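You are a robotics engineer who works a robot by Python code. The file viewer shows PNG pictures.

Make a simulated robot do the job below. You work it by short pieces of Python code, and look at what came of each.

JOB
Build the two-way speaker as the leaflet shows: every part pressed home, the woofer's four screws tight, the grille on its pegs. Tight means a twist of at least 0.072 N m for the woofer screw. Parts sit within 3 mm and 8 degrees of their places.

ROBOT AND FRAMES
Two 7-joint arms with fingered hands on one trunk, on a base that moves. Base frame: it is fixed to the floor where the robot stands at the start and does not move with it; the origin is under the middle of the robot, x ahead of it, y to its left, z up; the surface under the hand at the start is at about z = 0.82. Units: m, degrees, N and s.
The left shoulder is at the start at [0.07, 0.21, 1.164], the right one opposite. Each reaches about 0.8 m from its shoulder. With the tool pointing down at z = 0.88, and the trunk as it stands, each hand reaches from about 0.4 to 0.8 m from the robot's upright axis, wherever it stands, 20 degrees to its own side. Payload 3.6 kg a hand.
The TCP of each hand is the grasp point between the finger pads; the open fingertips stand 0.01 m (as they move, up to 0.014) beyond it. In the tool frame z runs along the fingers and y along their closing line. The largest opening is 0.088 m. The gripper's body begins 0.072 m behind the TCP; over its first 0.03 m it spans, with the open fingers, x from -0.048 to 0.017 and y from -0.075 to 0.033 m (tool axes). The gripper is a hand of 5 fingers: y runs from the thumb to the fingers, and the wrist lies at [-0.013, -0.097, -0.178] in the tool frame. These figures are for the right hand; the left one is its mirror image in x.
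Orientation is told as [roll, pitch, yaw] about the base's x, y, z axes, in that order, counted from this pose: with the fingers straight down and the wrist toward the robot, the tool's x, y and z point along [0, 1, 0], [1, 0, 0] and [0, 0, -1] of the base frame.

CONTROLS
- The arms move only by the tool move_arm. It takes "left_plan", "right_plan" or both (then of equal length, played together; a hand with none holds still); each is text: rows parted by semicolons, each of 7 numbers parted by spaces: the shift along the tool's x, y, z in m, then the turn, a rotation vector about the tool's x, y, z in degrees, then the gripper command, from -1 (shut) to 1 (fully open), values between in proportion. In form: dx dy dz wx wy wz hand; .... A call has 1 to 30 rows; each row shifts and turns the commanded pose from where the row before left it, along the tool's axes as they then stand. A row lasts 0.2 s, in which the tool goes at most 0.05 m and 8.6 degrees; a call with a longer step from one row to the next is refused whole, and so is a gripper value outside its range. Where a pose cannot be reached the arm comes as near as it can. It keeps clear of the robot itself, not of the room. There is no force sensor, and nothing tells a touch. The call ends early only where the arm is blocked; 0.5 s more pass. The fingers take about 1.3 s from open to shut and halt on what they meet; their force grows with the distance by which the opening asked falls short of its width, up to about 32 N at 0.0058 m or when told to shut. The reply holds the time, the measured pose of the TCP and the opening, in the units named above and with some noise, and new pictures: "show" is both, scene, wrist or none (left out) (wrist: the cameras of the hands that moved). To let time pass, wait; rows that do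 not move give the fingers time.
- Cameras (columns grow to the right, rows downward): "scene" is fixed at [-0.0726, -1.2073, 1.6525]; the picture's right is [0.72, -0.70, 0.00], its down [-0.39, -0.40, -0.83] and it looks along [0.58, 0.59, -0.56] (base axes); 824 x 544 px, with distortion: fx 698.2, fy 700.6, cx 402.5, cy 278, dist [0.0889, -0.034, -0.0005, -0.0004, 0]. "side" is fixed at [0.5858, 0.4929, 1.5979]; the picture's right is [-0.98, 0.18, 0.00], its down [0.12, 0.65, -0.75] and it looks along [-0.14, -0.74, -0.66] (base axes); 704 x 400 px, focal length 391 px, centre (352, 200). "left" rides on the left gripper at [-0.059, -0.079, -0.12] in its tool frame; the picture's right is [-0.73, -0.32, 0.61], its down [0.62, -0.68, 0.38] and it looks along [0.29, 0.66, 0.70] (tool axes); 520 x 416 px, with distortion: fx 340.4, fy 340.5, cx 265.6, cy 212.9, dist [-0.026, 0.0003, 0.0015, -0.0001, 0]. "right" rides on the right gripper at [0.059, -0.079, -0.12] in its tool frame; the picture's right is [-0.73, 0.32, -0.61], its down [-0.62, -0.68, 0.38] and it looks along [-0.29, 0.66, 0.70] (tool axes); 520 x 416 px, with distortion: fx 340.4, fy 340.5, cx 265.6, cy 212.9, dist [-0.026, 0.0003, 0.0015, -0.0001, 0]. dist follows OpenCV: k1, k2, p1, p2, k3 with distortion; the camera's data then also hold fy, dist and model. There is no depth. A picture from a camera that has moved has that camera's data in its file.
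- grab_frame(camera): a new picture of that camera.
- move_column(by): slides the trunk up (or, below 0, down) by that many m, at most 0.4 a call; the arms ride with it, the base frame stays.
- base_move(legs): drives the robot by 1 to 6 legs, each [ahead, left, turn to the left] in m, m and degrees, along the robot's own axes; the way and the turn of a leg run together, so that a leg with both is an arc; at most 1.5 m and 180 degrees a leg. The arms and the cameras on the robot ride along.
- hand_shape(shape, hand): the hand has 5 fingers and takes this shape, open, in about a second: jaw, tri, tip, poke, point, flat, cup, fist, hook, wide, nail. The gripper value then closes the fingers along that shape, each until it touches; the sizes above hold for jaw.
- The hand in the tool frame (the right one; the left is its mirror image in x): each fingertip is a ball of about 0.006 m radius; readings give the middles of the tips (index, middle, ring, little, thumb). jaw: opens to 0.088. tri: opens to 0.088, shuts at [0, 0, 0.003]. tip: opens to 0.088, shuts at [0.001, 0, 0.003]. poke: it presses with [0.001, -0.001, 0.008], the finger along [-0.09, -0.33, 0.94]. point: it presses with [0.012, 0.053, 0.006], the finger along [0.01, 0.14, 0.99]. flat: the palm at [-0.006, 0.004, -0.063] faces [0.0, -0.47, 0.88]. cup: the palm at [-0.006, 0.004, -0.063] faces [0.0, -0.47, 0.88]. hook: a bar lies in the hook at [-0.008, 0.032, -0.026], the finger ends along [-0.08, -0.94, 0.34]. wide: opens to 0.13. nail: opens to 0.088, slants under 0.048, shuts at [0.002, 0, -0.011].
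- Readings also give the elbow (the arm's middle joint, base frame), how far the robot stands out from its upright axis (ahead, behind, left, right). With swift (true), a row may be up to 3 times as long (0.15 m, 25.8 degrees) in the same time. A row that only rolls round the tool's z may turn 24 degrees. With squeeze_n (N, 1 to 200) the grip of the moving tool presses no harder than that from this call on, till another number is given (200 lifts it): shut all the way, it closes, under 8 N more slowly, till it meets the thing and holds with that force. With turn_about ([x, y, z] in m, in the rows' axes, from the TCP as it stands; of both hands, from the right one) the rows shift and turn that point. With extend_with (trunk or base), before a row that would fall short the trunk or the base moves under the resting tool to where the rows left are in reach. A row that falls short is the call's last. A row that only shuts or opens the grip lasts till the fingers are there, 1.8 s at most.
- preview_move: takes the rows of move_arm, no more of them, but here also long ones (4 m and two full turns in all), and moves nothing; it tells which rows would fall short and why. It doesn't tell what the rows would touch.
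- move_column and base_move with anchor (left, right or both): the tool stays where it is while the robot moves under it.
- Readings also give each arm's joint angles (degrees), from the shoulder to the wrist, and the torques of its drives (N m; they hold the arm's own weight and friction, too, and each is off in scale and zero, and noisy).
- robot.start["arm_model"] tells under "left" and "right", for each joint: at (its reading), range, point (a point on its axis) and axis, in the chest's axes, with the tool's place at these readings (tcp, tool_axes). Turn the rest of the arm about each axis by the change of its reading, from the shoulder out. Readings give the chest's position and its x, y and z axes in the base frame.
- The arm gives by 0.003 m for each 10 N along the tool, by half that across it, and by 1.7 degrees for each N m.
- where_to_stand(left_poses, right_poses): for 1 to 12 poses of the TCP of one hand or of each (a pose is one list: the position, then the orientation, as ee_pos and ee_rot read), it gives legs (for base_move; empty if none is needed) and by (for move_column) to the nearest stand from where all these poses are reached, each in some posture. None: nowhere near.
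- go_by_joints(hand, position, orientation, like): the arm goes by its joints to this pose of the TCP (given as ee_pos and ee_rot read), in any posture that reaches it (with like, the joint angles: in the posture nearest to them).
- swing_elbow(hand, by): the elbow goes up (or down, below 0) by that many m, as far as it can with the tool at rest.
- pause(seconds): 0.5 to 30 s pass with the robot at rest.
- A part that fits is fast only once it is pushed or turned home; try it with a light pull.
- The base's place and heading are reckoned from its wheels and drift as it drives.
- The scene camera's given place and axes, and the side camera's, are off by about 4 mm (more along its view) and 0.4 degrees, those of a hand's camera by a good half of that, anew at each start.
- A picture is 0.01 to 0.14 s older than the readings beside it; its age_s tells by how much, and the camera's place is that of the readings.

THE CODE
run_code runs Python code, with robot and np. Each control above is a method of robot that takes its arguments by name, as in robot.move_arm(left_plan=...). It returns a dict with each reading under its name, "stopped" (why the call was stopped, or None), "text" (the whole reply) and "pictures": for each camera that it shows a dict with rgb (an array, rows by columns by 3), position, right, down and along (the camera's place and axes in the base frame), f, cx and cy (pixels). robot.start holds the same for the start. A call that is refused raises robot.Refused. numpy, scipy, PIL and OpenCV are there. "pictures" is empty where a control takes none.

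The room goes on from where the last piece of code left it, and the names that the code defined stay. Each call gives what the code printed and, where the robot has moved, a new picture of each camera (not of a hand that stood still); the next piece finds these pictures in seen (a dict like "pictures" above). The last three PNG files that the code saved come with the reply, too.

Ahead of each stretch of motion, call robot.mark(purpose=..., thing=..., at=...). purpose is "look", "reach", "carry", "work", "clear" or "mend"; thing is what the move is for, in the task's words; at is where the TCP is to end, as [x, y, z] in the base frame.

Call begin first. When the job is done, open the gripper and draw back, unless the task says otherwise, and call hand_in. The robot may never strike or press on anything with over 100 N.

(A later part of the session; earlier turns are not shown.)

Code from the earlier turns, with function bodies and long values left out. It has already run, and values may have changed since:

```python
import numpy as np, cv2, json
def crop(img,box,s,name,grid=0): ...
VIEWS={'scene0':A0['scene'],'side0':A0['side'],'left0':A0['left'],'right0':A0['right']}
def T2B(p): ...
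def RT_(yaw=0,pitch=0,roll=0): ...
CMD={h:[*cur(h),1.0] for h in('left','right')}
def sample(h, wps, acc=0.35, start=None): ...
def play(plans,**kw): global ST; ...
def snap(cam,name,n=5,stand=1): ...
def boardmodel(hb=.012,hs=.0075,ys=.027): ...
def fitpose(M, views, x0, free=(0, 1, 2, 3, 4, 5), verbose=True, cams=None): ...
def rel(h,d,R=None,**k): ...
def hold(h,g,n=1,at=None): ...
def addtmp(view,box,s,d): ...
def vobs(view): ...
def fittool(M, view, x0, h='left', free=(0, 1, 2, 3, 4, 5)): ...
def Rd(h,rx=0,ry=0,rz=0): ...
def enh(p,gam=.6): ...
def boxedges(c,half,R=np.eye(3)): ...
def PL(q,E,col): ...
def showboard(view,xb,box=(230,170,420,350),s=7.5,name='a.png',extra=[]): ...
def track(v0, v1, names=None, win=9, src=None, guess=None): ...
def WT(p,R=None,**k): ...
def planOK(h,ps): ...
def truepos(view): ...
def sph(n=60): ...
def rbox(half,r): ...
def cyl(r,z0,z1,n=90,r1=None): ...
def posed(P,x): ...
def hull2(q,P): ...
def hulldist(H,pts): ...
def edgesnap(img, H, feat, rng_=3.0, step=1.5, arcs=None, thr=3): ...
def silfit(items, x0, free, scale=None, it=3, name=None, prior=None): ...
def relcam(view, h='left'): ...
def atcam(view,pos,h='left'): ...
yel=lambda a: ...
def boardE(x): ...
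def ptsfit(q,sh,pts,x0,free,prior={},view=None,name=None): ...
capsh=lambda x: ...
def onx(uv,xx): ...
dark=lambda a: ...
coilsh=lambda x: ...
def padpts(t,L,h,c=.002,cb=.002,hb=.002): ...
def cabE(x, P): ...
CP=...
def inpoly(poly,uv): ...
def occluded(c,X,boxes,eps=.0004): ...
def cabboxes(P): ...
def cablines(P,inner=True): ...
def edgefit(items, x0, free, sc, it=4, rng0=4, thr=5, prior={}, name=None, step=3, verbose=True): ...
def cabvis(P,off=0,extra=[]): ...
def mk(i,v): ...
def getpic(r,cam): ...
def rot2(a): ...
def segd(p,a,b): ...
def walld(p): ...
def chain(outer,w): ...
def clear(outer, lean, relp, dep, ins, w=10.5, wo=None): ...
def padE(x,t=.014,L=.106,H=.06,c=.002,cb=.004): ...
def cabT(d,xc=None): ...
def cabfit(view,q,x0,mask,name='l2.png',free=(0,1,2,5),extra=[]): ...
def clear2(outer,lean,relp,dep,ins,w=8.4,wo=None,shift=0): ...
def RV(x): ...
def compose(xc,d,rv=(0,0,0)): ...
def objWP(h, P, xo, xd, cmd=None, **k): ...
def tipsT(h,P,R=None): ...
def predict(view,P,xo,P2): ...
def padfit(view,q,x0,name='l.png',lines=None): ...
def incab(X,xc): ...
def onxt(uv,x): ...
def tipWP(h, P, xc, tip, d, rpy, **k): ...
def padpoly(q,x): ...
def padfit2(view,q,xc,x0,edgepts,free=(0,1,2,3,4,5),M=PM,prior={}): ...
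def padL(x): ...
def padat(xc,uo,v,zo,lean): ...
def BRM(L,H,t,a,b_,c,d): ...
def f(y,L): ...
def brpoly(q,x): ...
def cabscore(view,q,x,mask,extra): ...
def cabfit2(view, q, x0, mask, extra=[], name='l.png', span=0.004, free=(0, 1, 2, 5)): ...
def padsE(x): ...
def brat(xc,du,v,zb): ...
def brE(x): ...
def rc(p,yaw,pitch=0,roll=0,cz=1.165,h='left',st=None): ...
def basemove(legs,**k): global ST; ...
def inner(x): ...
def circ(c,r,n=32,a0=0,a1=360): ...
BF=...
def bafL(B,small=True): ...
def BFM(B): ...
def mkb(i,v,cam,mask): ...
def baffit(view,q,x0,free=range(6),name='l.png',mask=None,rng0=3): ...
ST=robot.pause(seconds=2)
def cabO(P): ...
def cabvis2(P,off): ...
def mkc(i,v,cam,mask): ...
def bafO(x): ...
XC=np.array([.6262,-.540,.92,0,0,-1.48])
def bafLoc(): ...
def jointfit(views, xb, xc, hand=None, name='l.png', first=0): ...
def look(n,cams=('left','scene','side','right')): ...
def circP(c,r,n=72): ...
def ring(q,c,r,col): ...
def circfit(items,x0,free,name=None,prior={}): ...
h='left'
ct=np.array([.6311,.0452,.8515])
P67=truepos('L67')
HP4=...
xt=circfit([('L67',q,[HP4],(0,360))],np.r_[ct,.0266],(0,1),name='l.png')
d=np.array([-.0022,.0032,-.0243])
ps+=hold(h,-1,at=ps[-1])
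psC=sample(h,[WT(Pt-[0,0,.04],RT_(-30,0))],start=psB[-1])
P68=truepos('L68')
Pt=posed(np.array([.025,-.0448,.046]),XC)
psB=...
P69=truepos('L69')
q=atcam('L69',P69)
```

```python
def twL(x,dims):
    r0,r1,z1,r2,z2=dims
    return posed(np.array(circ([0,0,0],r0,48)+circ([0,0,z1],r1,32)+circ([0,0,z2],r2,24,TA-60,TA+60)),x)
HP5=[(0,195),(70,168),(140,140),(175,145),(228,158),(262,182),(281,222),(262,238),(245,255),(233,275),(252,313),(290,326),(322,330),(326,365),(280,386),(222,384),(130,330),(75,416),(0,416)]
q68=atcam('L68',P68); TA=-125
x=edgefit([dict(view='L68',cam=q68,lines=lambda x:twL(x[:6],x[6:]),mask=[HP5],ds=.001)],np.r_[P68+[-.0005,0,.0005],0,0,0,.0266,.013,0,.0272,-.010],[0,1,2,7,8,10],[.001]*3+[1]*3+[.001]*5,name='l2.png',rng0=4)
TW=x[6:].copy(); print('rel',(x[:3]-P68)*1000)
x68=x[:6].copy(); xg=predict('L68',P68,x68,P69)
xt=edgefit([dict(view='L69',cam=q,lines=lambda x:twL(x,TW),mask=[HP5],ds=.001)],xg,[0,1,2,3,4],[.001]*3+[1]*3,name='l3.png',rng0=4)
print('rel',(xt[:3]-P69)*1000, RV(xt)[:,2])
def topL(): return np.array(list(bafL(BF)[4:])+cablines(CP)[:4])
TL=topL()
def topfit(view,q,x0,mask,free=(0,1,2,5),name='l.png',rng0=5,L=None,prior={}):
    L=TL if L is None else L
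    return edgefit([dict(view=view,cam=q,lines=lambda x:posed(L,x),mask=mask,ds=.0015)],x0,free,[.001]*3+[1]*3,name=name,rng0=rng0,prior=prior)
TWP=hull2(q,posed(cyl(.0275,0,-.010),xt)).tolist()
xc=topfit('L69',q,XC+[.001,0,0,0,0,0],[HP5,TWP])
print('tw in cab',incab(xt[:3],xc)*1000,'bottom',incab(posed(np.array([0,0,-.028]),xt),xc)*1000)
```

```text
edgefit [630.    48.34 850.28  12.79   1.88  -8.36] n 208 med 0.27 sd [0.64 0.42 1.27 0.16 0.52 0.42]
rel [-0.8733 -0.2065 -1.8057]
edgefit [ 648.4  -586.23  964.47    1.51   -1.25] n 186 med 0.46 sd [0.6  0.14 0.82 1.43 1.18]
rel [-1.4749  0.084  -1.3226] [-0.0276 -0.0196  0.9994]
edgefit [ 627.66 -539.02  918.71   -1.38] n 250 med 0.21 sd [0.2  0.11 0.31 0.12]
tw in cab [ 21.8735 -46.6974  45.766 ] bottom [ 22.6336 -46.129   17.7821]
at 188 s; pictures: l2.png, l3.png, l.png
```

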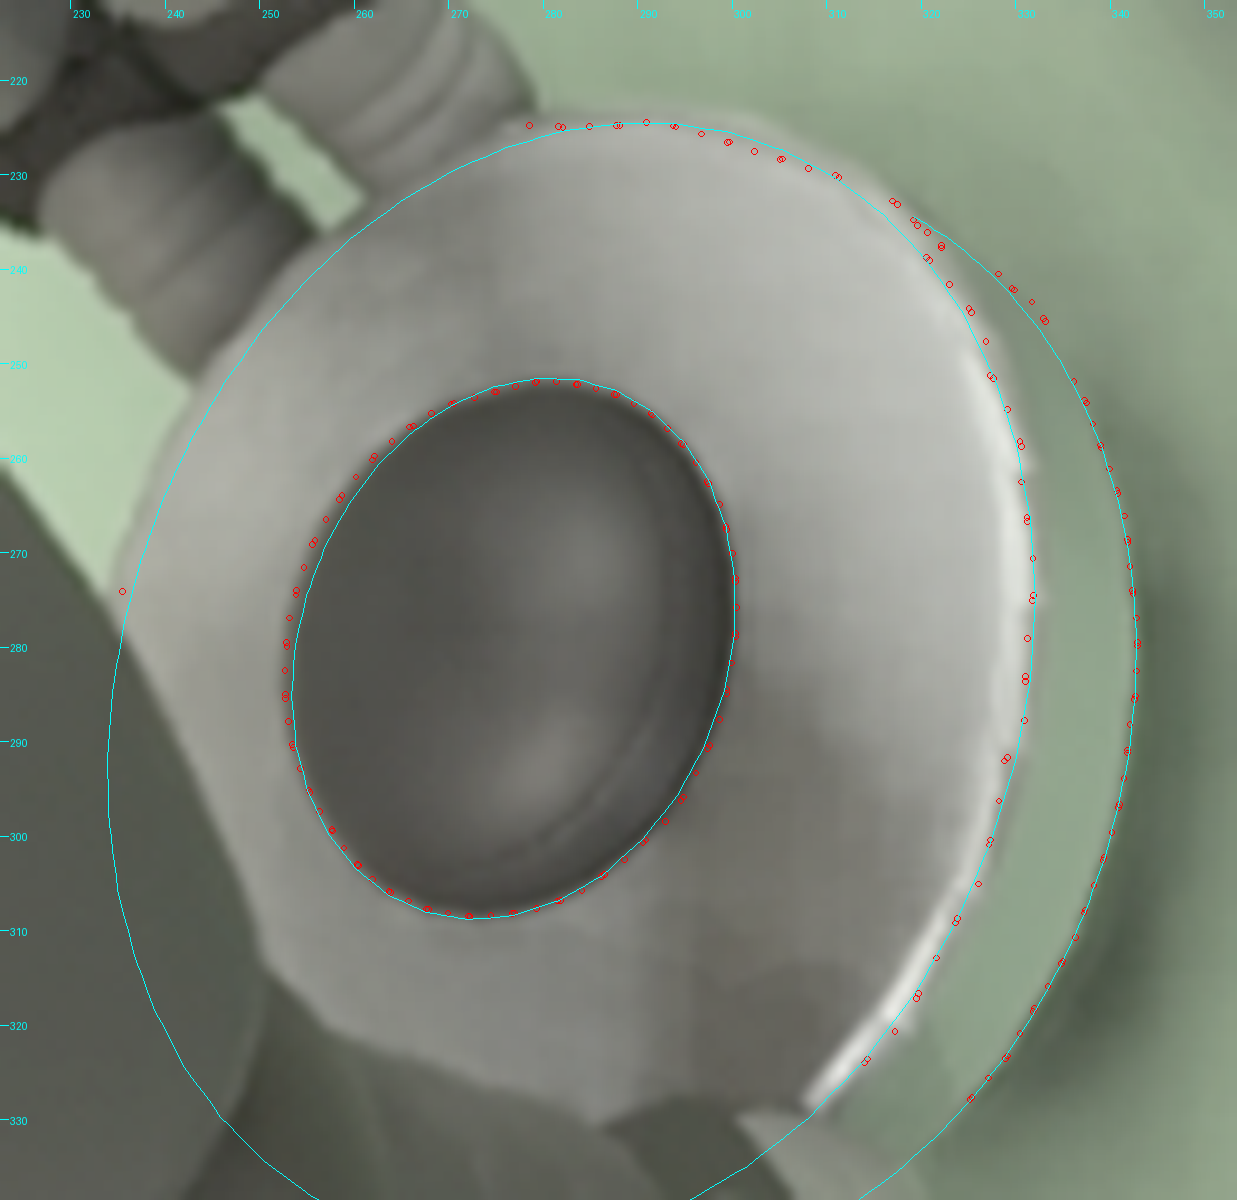

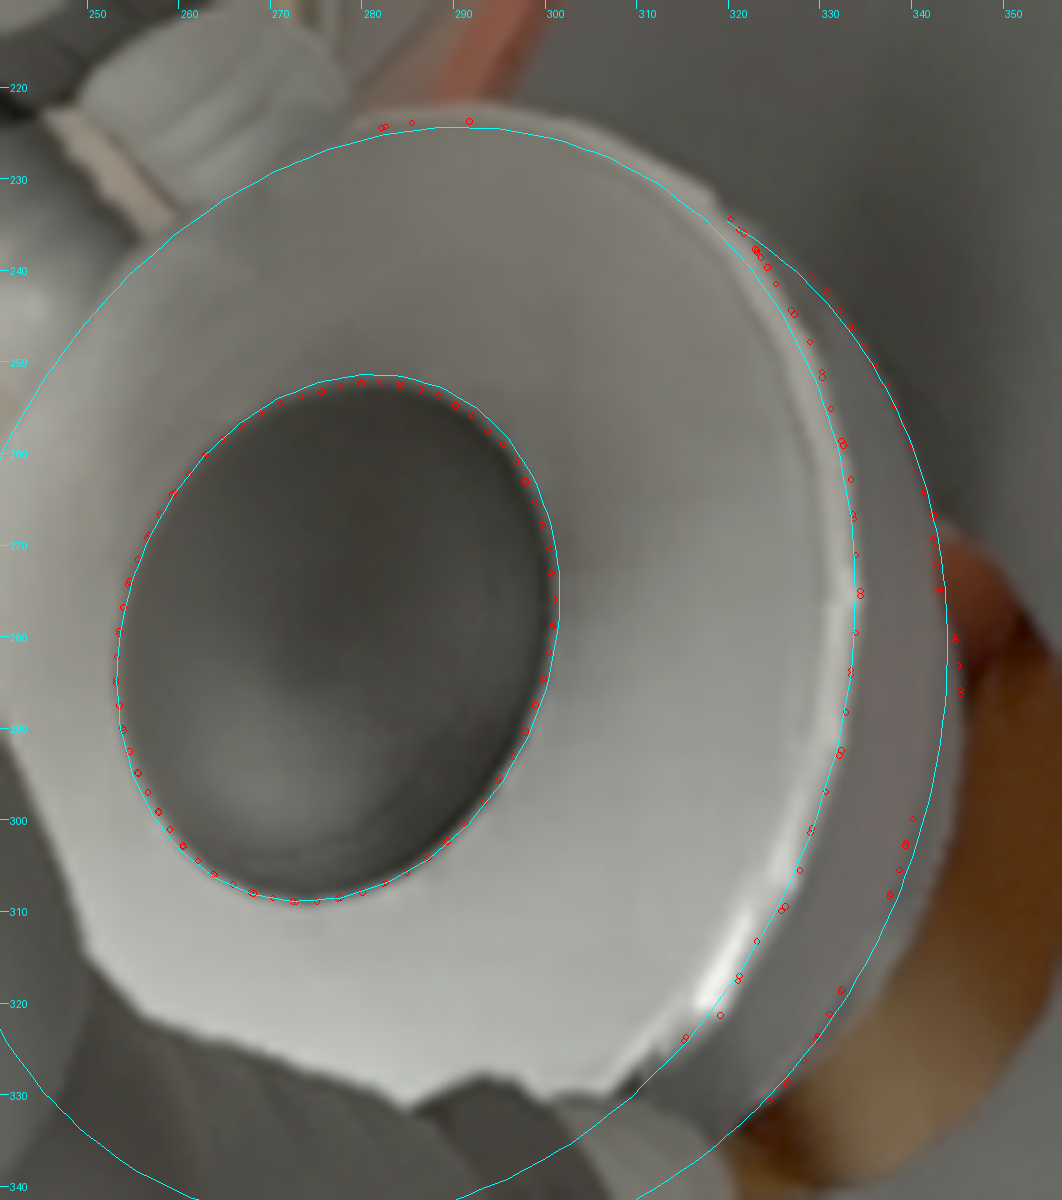

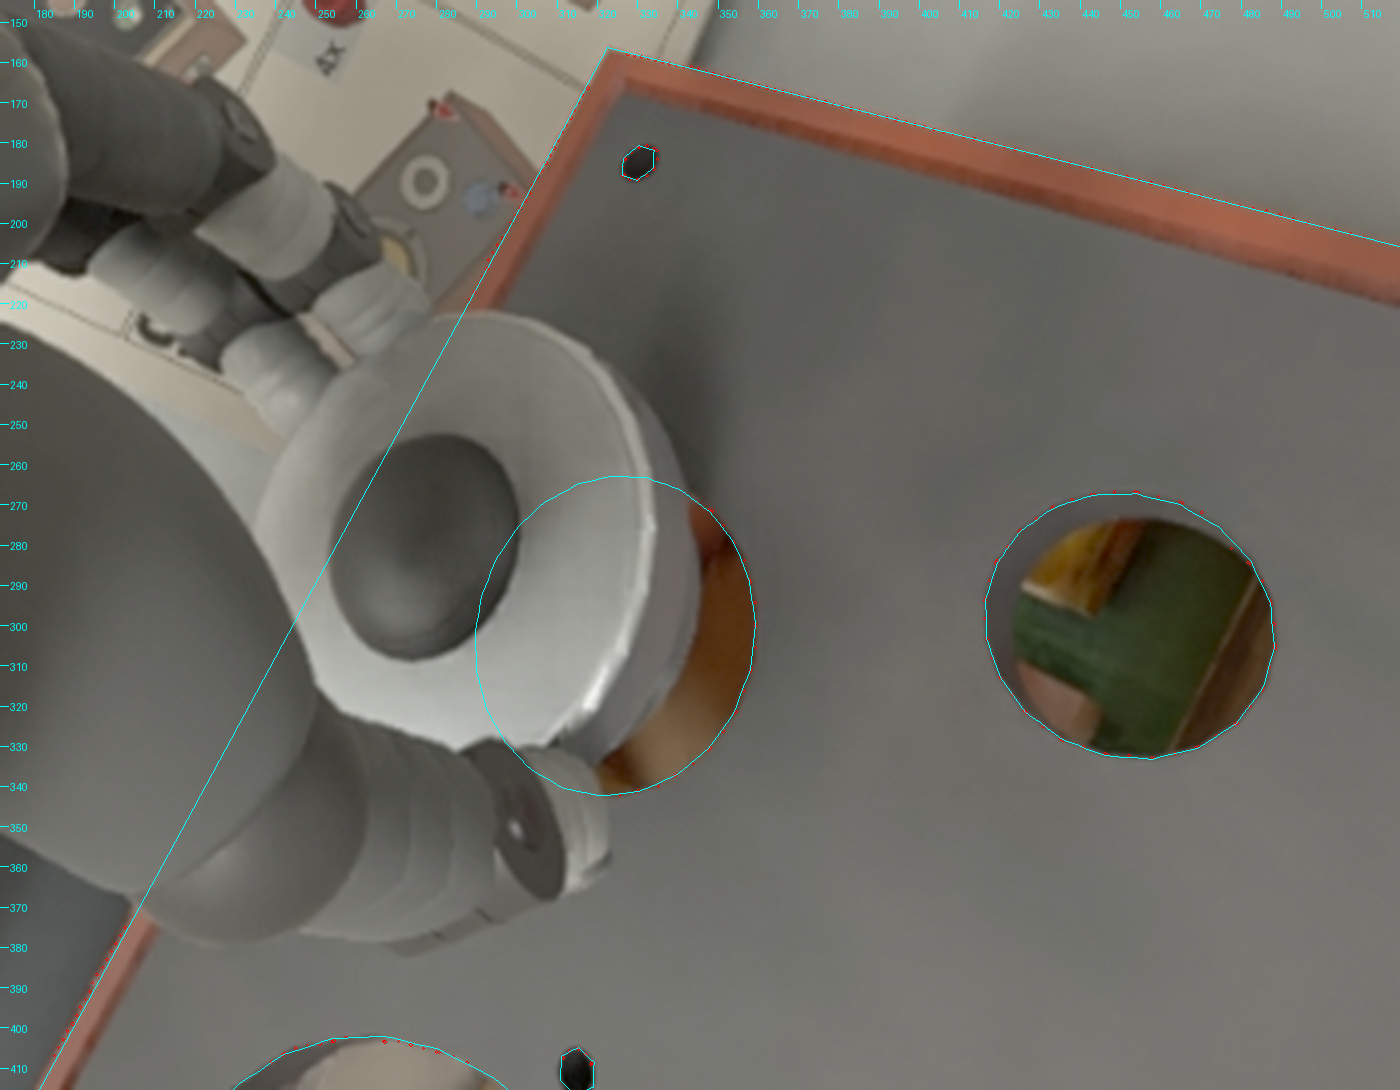

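```python
from PIL import Image
Image.fromarray(VIEWS['L69']['rgb'].astype(np.uint8)).resize((1040,832),Image.LANCZOS).save('a.png')
print([k for k in VIEWS if k.endswith('69') or k.endswith('68')])
for k,n in (('S69','b.png'),('D69','c.png')):
    if k in VIEWS: Image.fromarray(VIEWS[k]['rgb'].astype(np.uint8)).resize((VIEWS[k]['rgb'].shape[1]*2,VIEWS[k]['rgb'].shape[0]*2),Image.LANCZOS).save(n)
```

```text
['L68', 'L69', 'S69', 'D69', 'R69']
at 188 s; pictures: a.png, b.png, c.png
```

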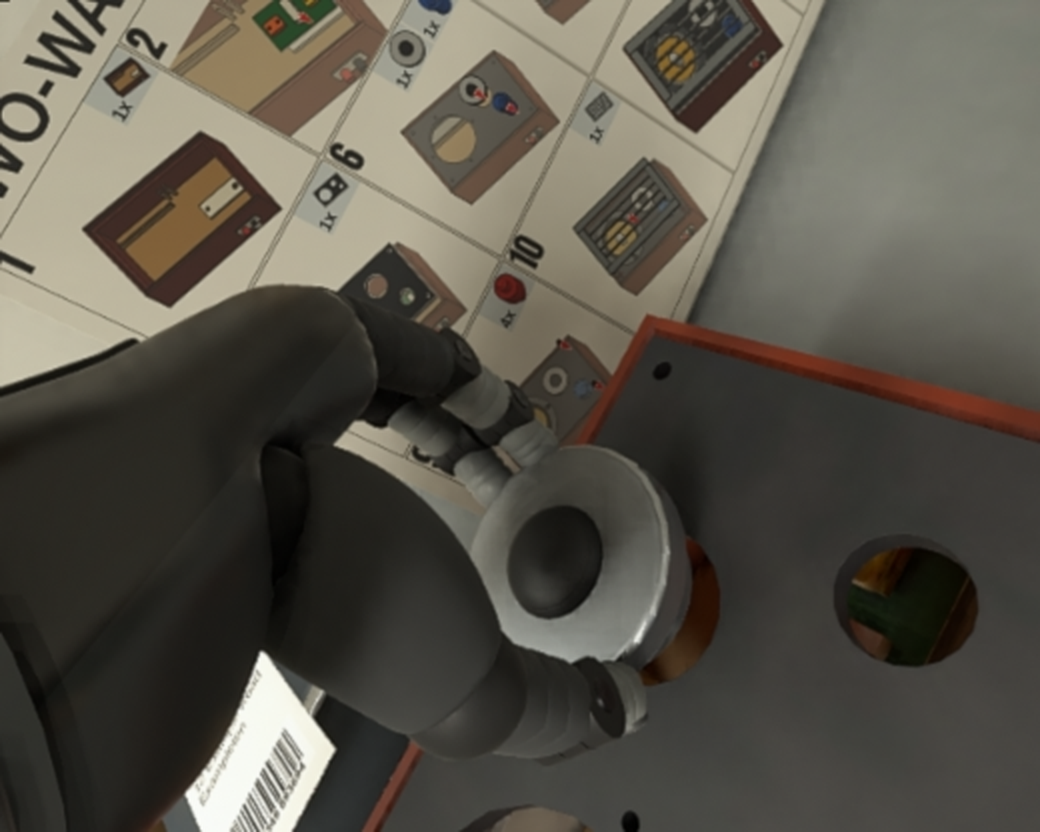

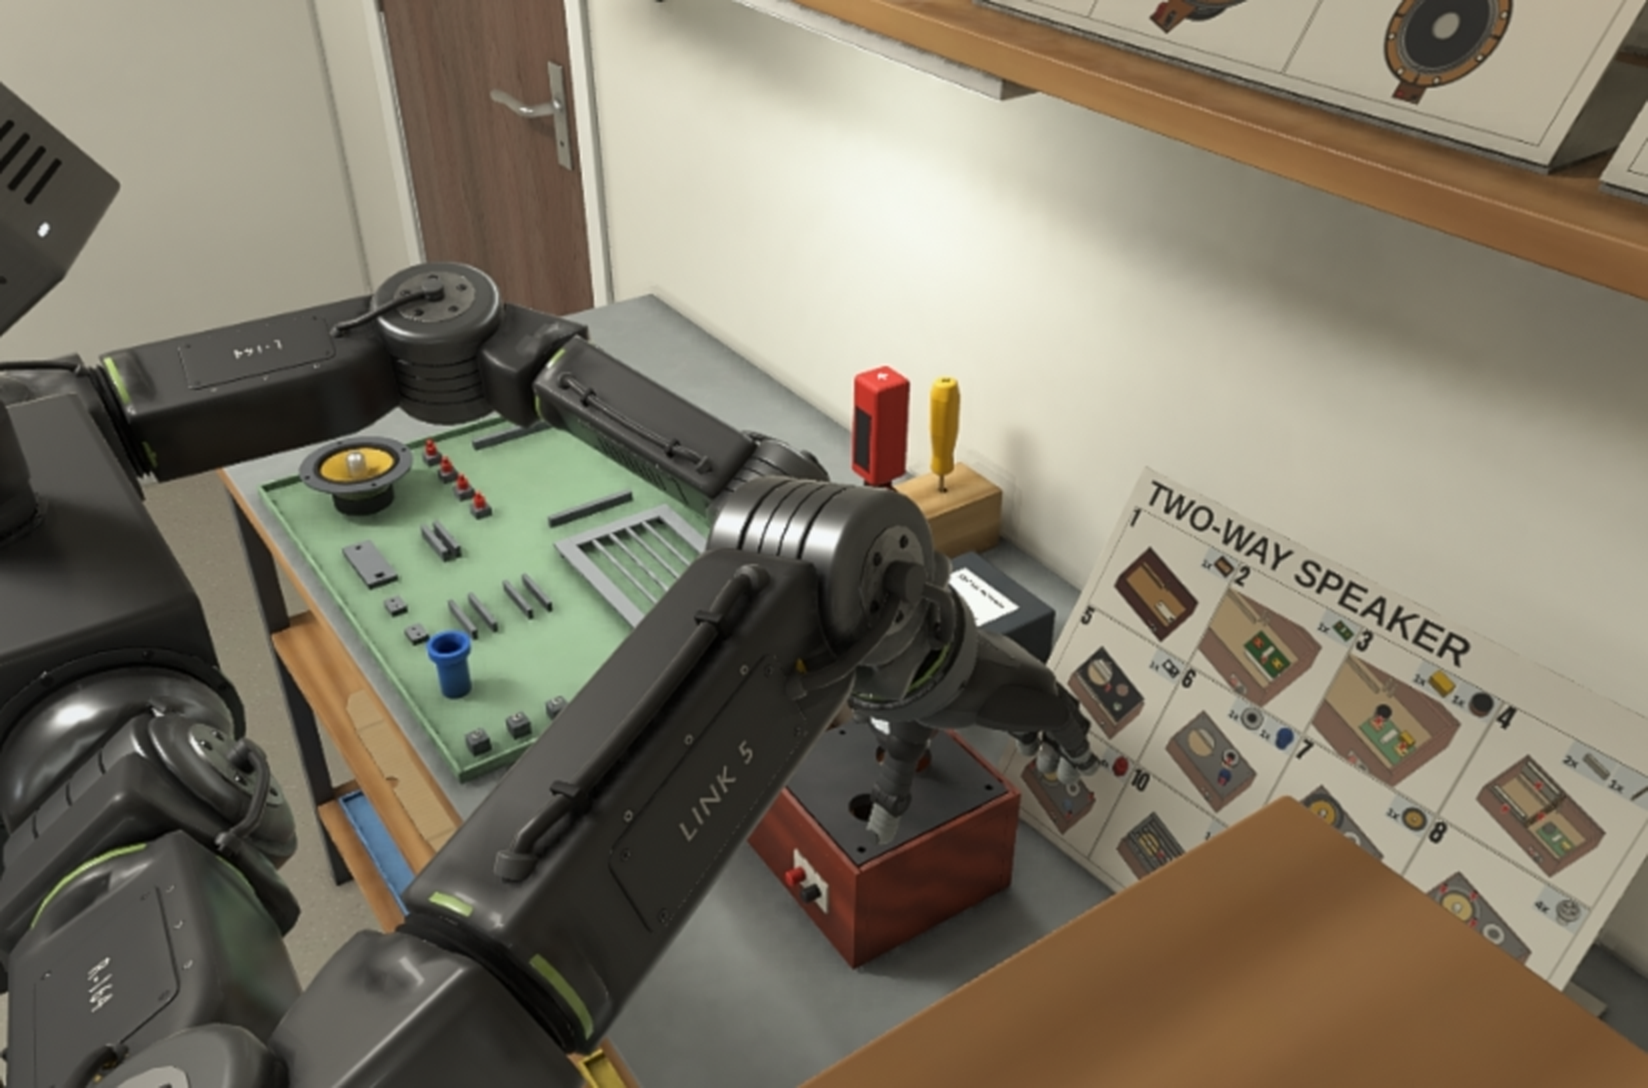

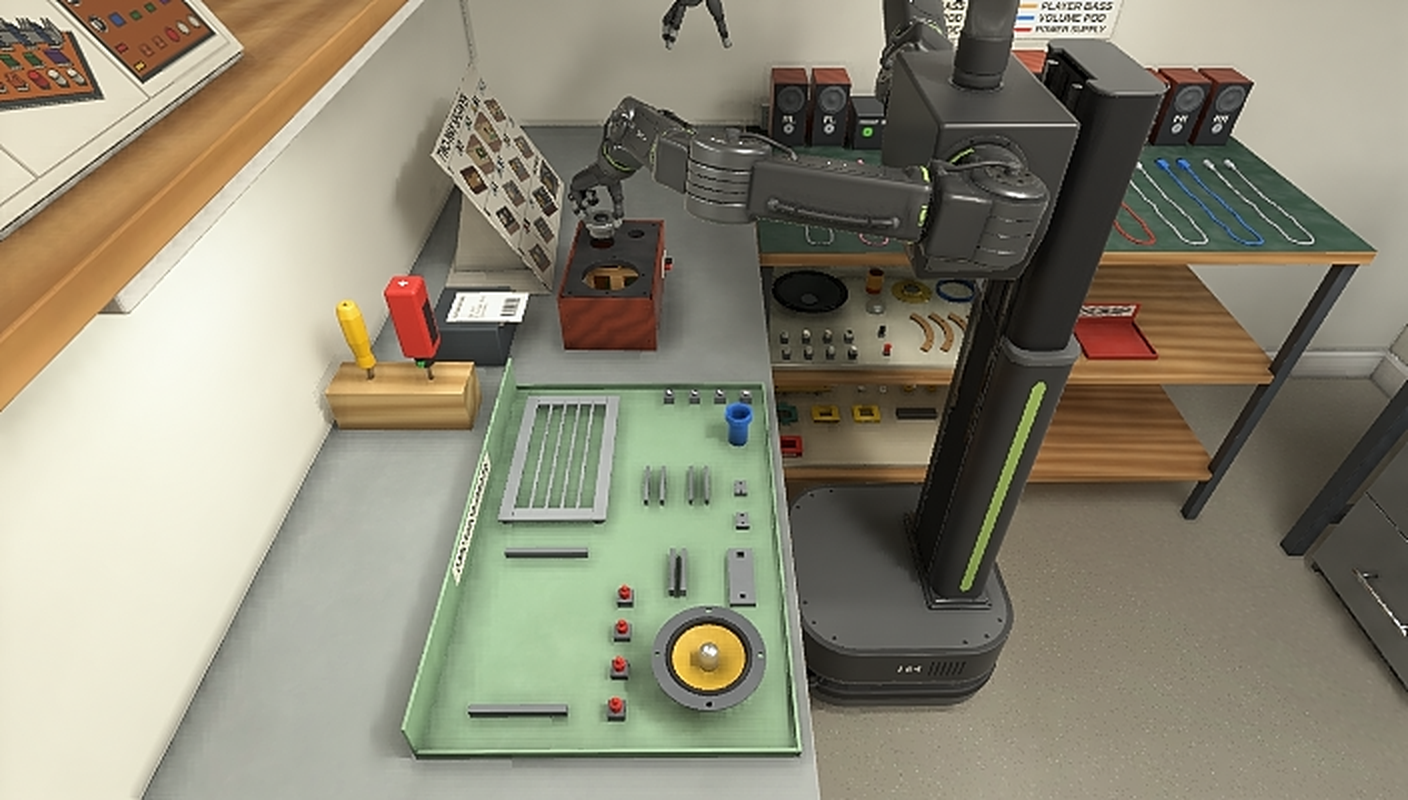

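```python
d=RV(xc)@np.array([.0031,.0017,-.0135])
robot.mark(purpose='carry',thing='tweeter',at=list(CMD['left'][0]+T2B(d)))
play({'left':sample('left',[rel('left',d,v=.05)])},squeeze_n=12)
look(70)
P70=truepos('L70'); q=atcam('L70',P70); print(P70)
xt70=predict('L69',P69,xt,P70); print(xt70)
mask=[np.array([(0,416),(0,185),(120,140),(190,140),(240,170),(280,210),(330,225),(352,290),(330,335),(328,370),(280,390),(200,416)],float)]
xc70=topfit('L70',q,xc,mask)
print(incab(xt70[:3],xc70)*1000,incab(posed(np.array([0,0,-.028]),xt70),xc70)*1000)
crop(enh(VIEWS['L70']),(220,190,400,370),5,'a.png',10)
crop(enh(VIEWS['D70']),(270,80,350,150),12,'b.png',10)
```

```text
TEXT: ["left joints allow a turn about the tool's z of: [70.0, -50.0]"]
left t 188.7 T [ 0.6549 -0.5813  0.954 ] rpy [ -0.2  -0.1 -30. ] err mm [0.9 2.9 1.8] deg [-0.2  0.   0. ] w 0.0474 chest 1.166 
   q [91.1, -2.8, -98.1, 68.9, 65.7, -56.2, 51.3] 
   tq [20.36, 0.44, 4.83, -0.3, -0.45, 0.56, 0.14] stopped None
L70 tool by cam pose [ 0.6539 -0.5836  0.9535] minus cmd [-0.1  0.6  1.3] [-0.03  0.01  0.06]
R70 tool by cam pose [ 0.4907 -0.8277  1.1688] minus cmd [4.1 1.2 1.5] [-0.09 -0.03  0.03]
[ 0.6542 -0.5833  0.9539]
[  0.6527  -0.5832   0.9526   1.5142  -1.2523 -30.    ]
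edgefit [ 627.54 -537.98  920.2    -1.3 ] n 211 med 0.17 sd [0.2  0.11 0.27 0.12]
[ 26.212  -44.6069  32.368 ] [ 26.9729 -44.0395   4.3841]
at 189 s; pictures: scene, left, side, l.png, a.png, b.png
```

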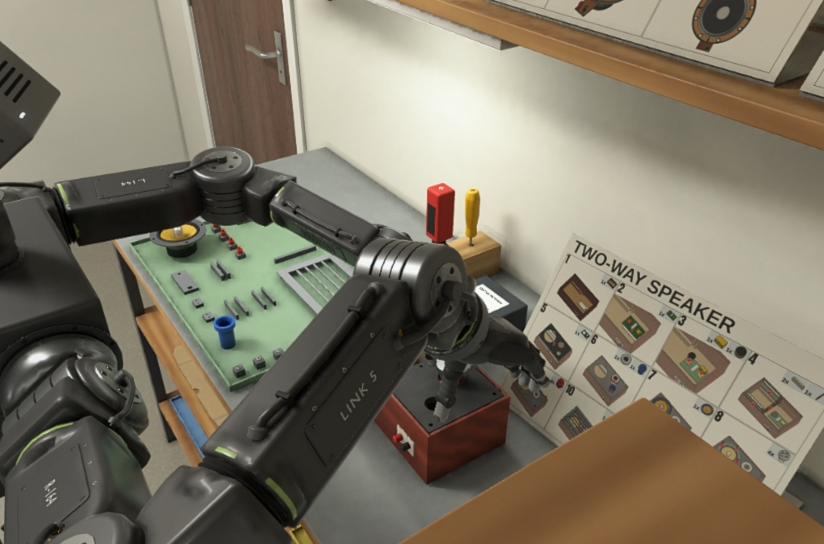

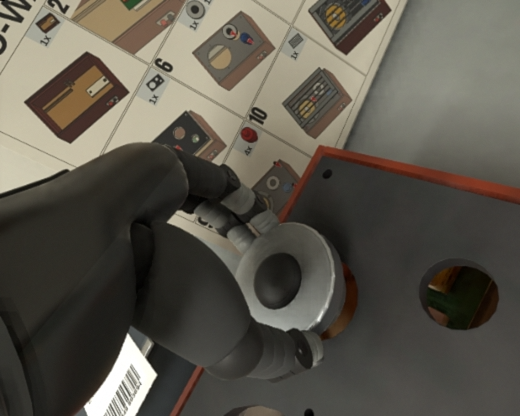

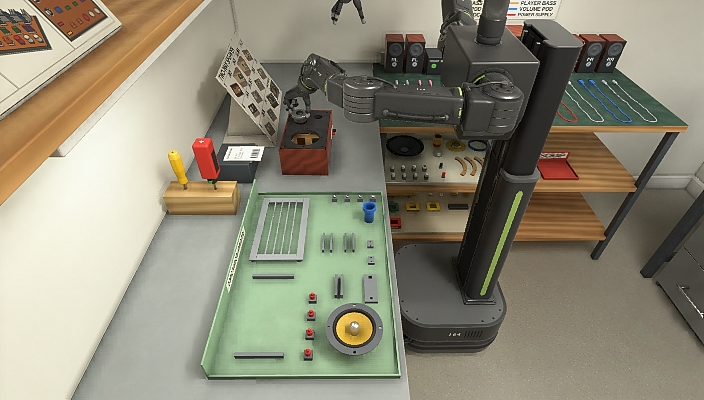

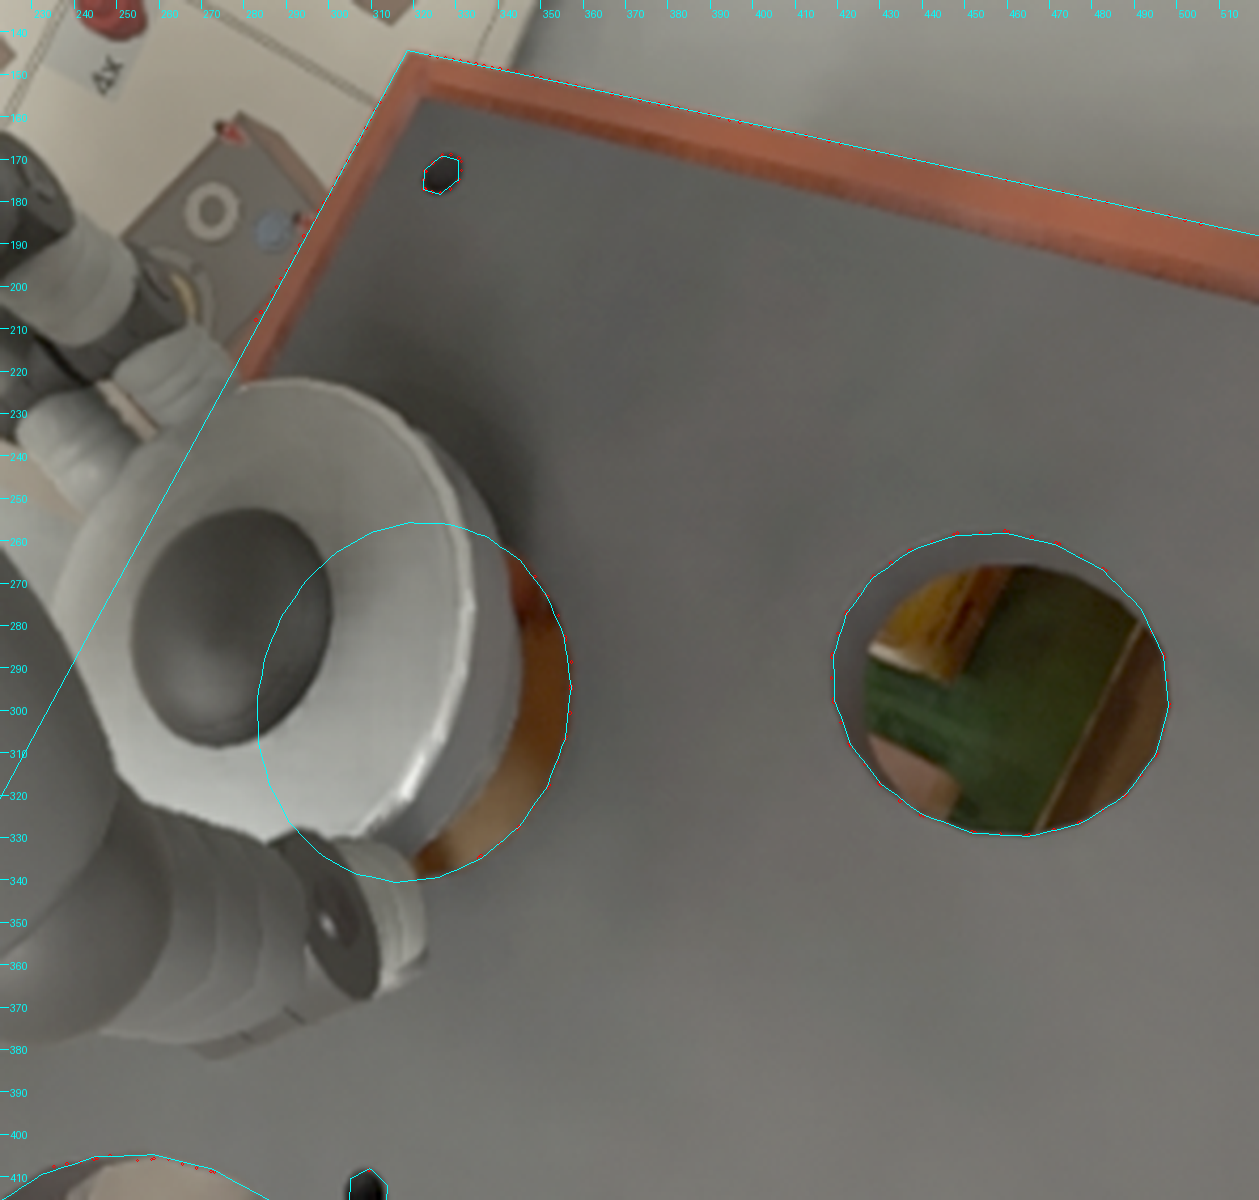

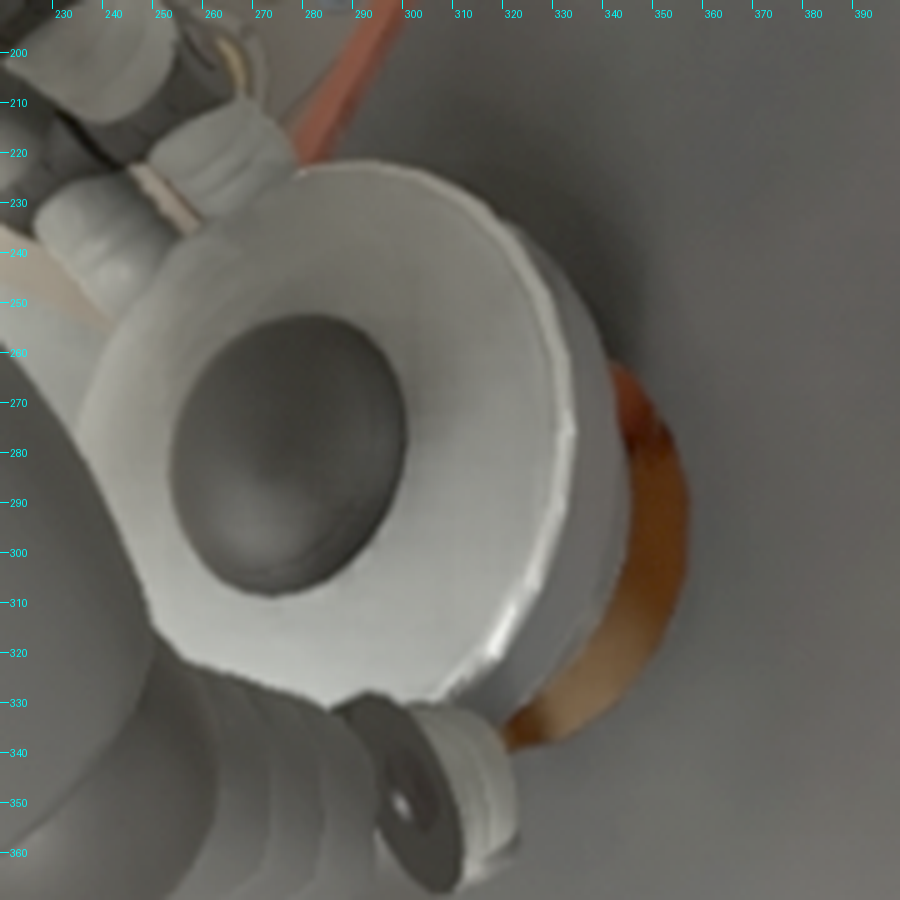

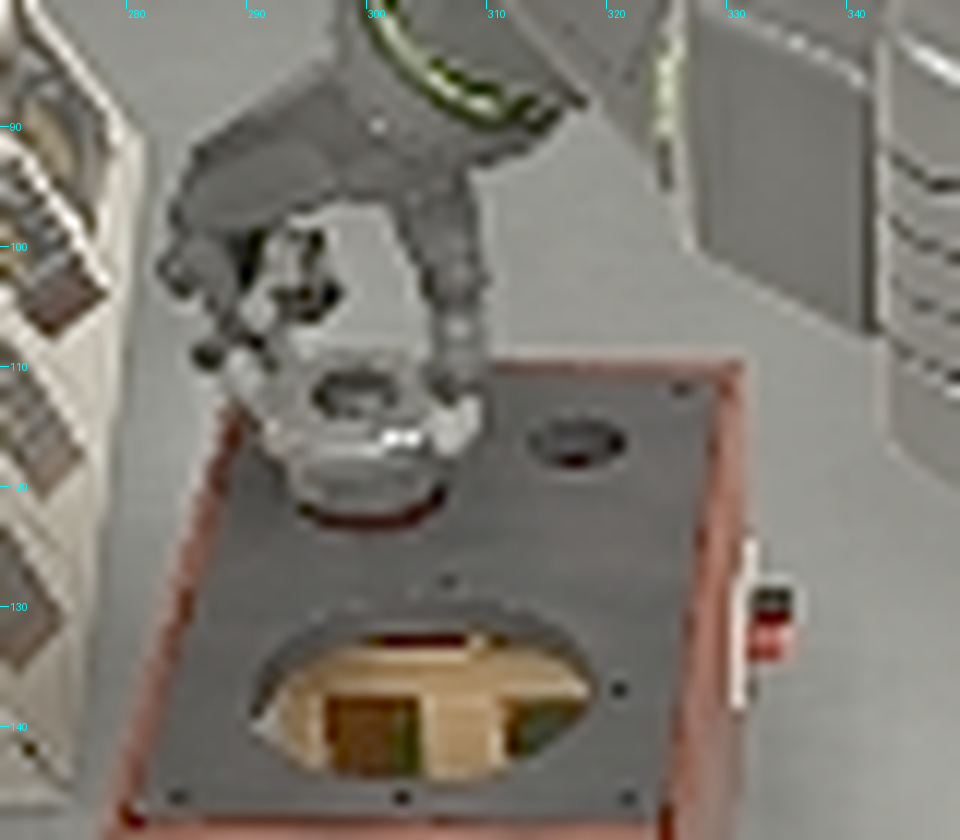

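```python
d1=RV(xc)@np.array([-.0010,-.0004,-.003]); d2=d1+[0,0,-.014]
robot.mark(purpose='carry',thing='tweeter',at=list(CMD['left'][0]+T2B(d2)))
play({'left':sample('left',[rel('left',d1,v=.02,b=.001),rel('left',d2,v=.025)])},squeeze_n=12)
look(71,('left','side'))
P71=truepos('L71'); q=atcam('L71',P71); print(P71)
xt71=predict('L69',P69,xt,P71)
xc71=topfit('L71',q,xc70,mask,name=None)
print(incab(xt71[:3],xc71)*1000,incab(posed(np.array([0,0,-.028]),xt71),xc71)*1000)
a=enh(VIEWS['L70'])[190:370,220:400]; b=enh(VIEWS['L71'])[190:370,220:400]
Image.fromarray(np.hstack([a,b])).resize((1440,720),Image.LANCZOS).save('a.png')
crop(enh(VIEWS['D71']),(270,80,350,150),10,'b.png',10)
```

```text
TEXT: ["left joints allow a turn about the tool's z of: [70.0, -50.0]"]
left t 190.0 T [ 0.6524 -0.5824  0.9362] rpy [ -0.1  -0.1 -30. ] err mm [-0.6  2.2  1. ] deg [-0.1 -0.   0. ] w 0.0482 chest 1.1611 
   q [85.8, -2.5, -92.9, 68.8, 59.7, -59.2, 49.7] 
   tq [20.55, -0.02, 5.01, -0.19, -0.54, 0.62, 0.06] stopped None
L71 tool by cam pose [ 0.6528 -0.5843  0.9369] minus cmd [-0.1  0.3  1.7] [ 0.04 -0.11  0.16]
[ 0.6525 -0.5841  0.9367]
edgefit [ 627.51 -538.54  919.38   -1.34] n 183 med 0.13 sd [0.25 0.12 0.26 0.13]
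[ 24.5422 -44.9544  15.9891] [ 25.3027 -44.3866 -11.9948]
at 190 s; pictures: scene, left, side, a.png, b.png
```

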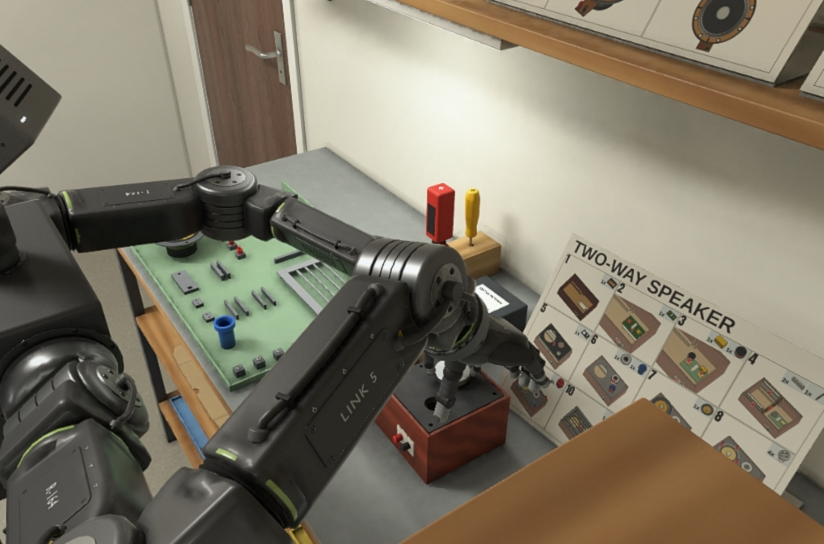

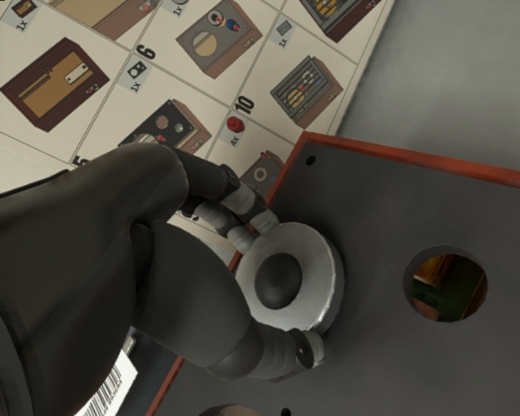

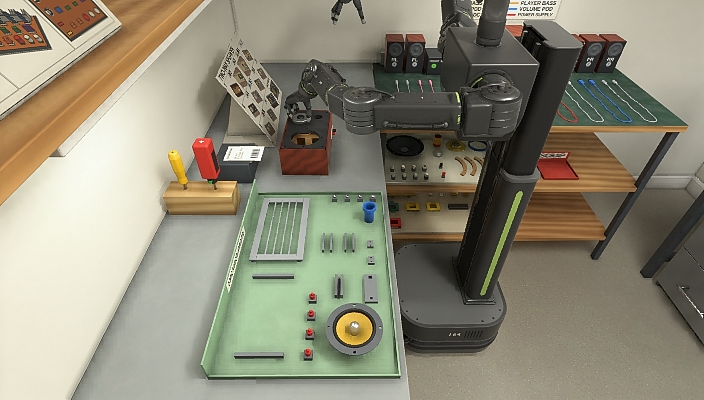

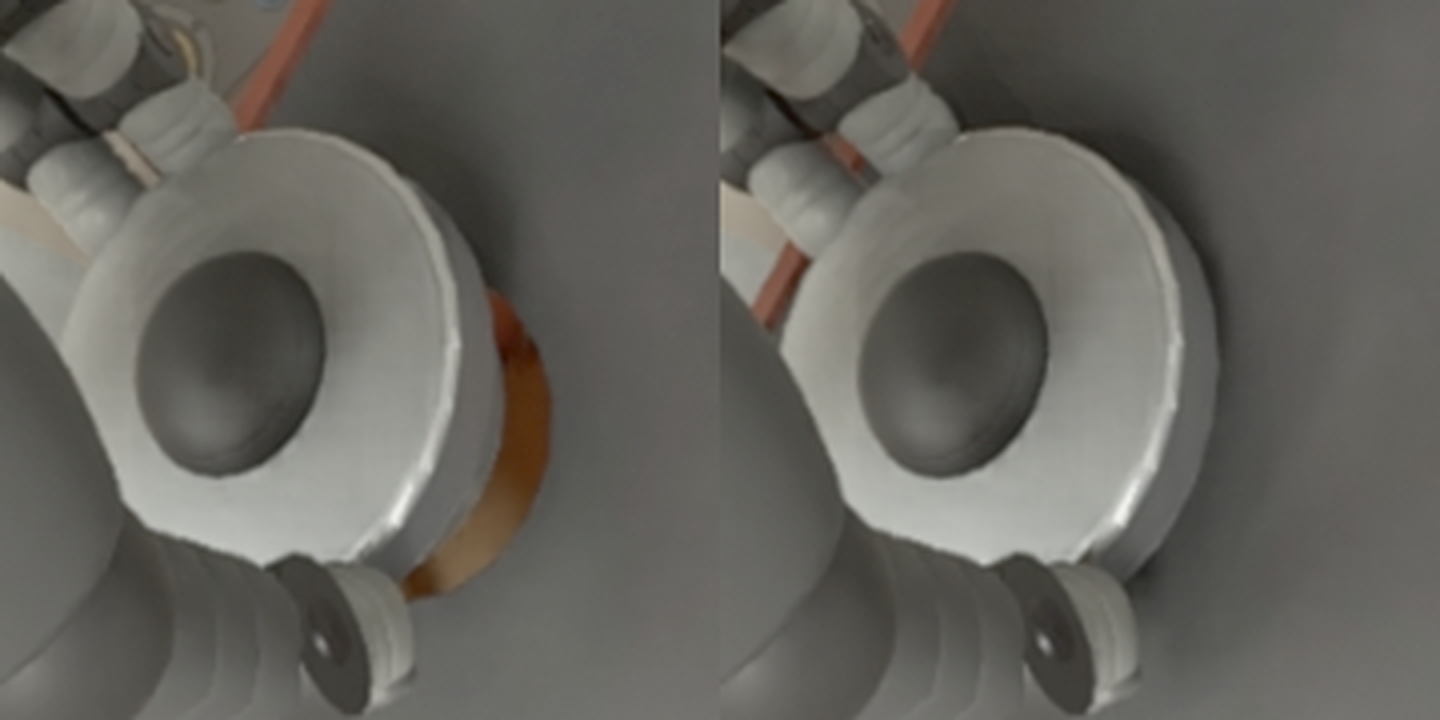

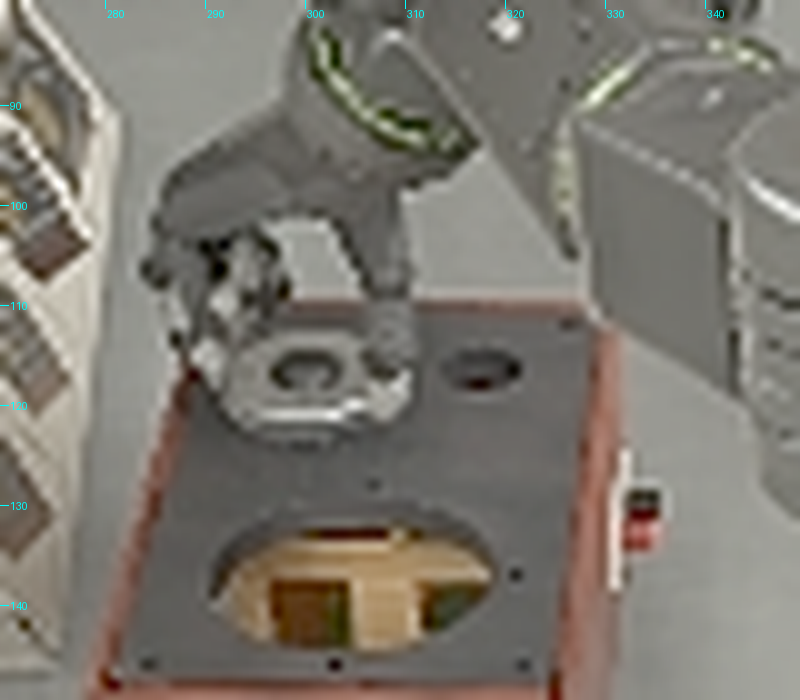

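```python
d2=np.array([0.0003,0,-.012])
robot.mark(purpose='work',thing='tweeter',at=list(CMD['left'][0]+T2B(d2)))
play({'left':sample('left',[rel('left',d2,v=.02)])},squeeze_n=25)
look(72,('left','side'))
P72=truepos('L72'); q=atcam('L72',P72); print(P72)
xt72=predict('L69',P69,xt,P72)
xc72=topfit('L72',q,xc71,mask,name=None)
print(incab(xt72[:3],xc72)*1000,incab(posed(np.array([0,0,-.028]),xt72),xc72)*1000)
a=enh(VIEWS['L71'])[190:370,220:400]; b=enh(VIEWS['L72'])[190:370,220:400]
Image.fromarray(np.hstack([a,b])).resize((1440,720),Image.LANCZOS).save('a.png')
crop(enh(VIEWS['D72']),(270,80,350,150),10,'b.png',10)
```

```text
TEXT: ["left joints allow a turn about the tool's z of: [60.0, -50.0]"]
left t 190.9 T [ 0.6525 -0.5837  0.9287] rpy [ -0.3  -0.3 -30. ] err mm [-0.7  0.9  5.5] deg [-0.4 -0.1  0. ] w 0.0415 chest 1.1607 
   q [84.9, -2.7, -93.2, 68.3, 58.9, -58.4, 49.8] 
   tq [14.84, -1.46, 2.44, -0.23, -0.15, 0.19, 0.08] stopped None
L72 tool by cam pose [ 0.6521 -0.5844  0.9301] minus cmd [-1.2  0.2  6.9] [-0.3  -0.13  0.14]
[ 0.6522 -0.5848  0.9295]
edgefit [ 627.7  -539.13  918.41   -1.31] n 182 med 0.17 sd [0.26 0.14 0.28 0.13]
[ 24.0076 -45.0788   9.7992] [ 24.7684 -44.5113 -18.1848]
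at 191 s; pictures: scene, left, side, a.png, b.png
```

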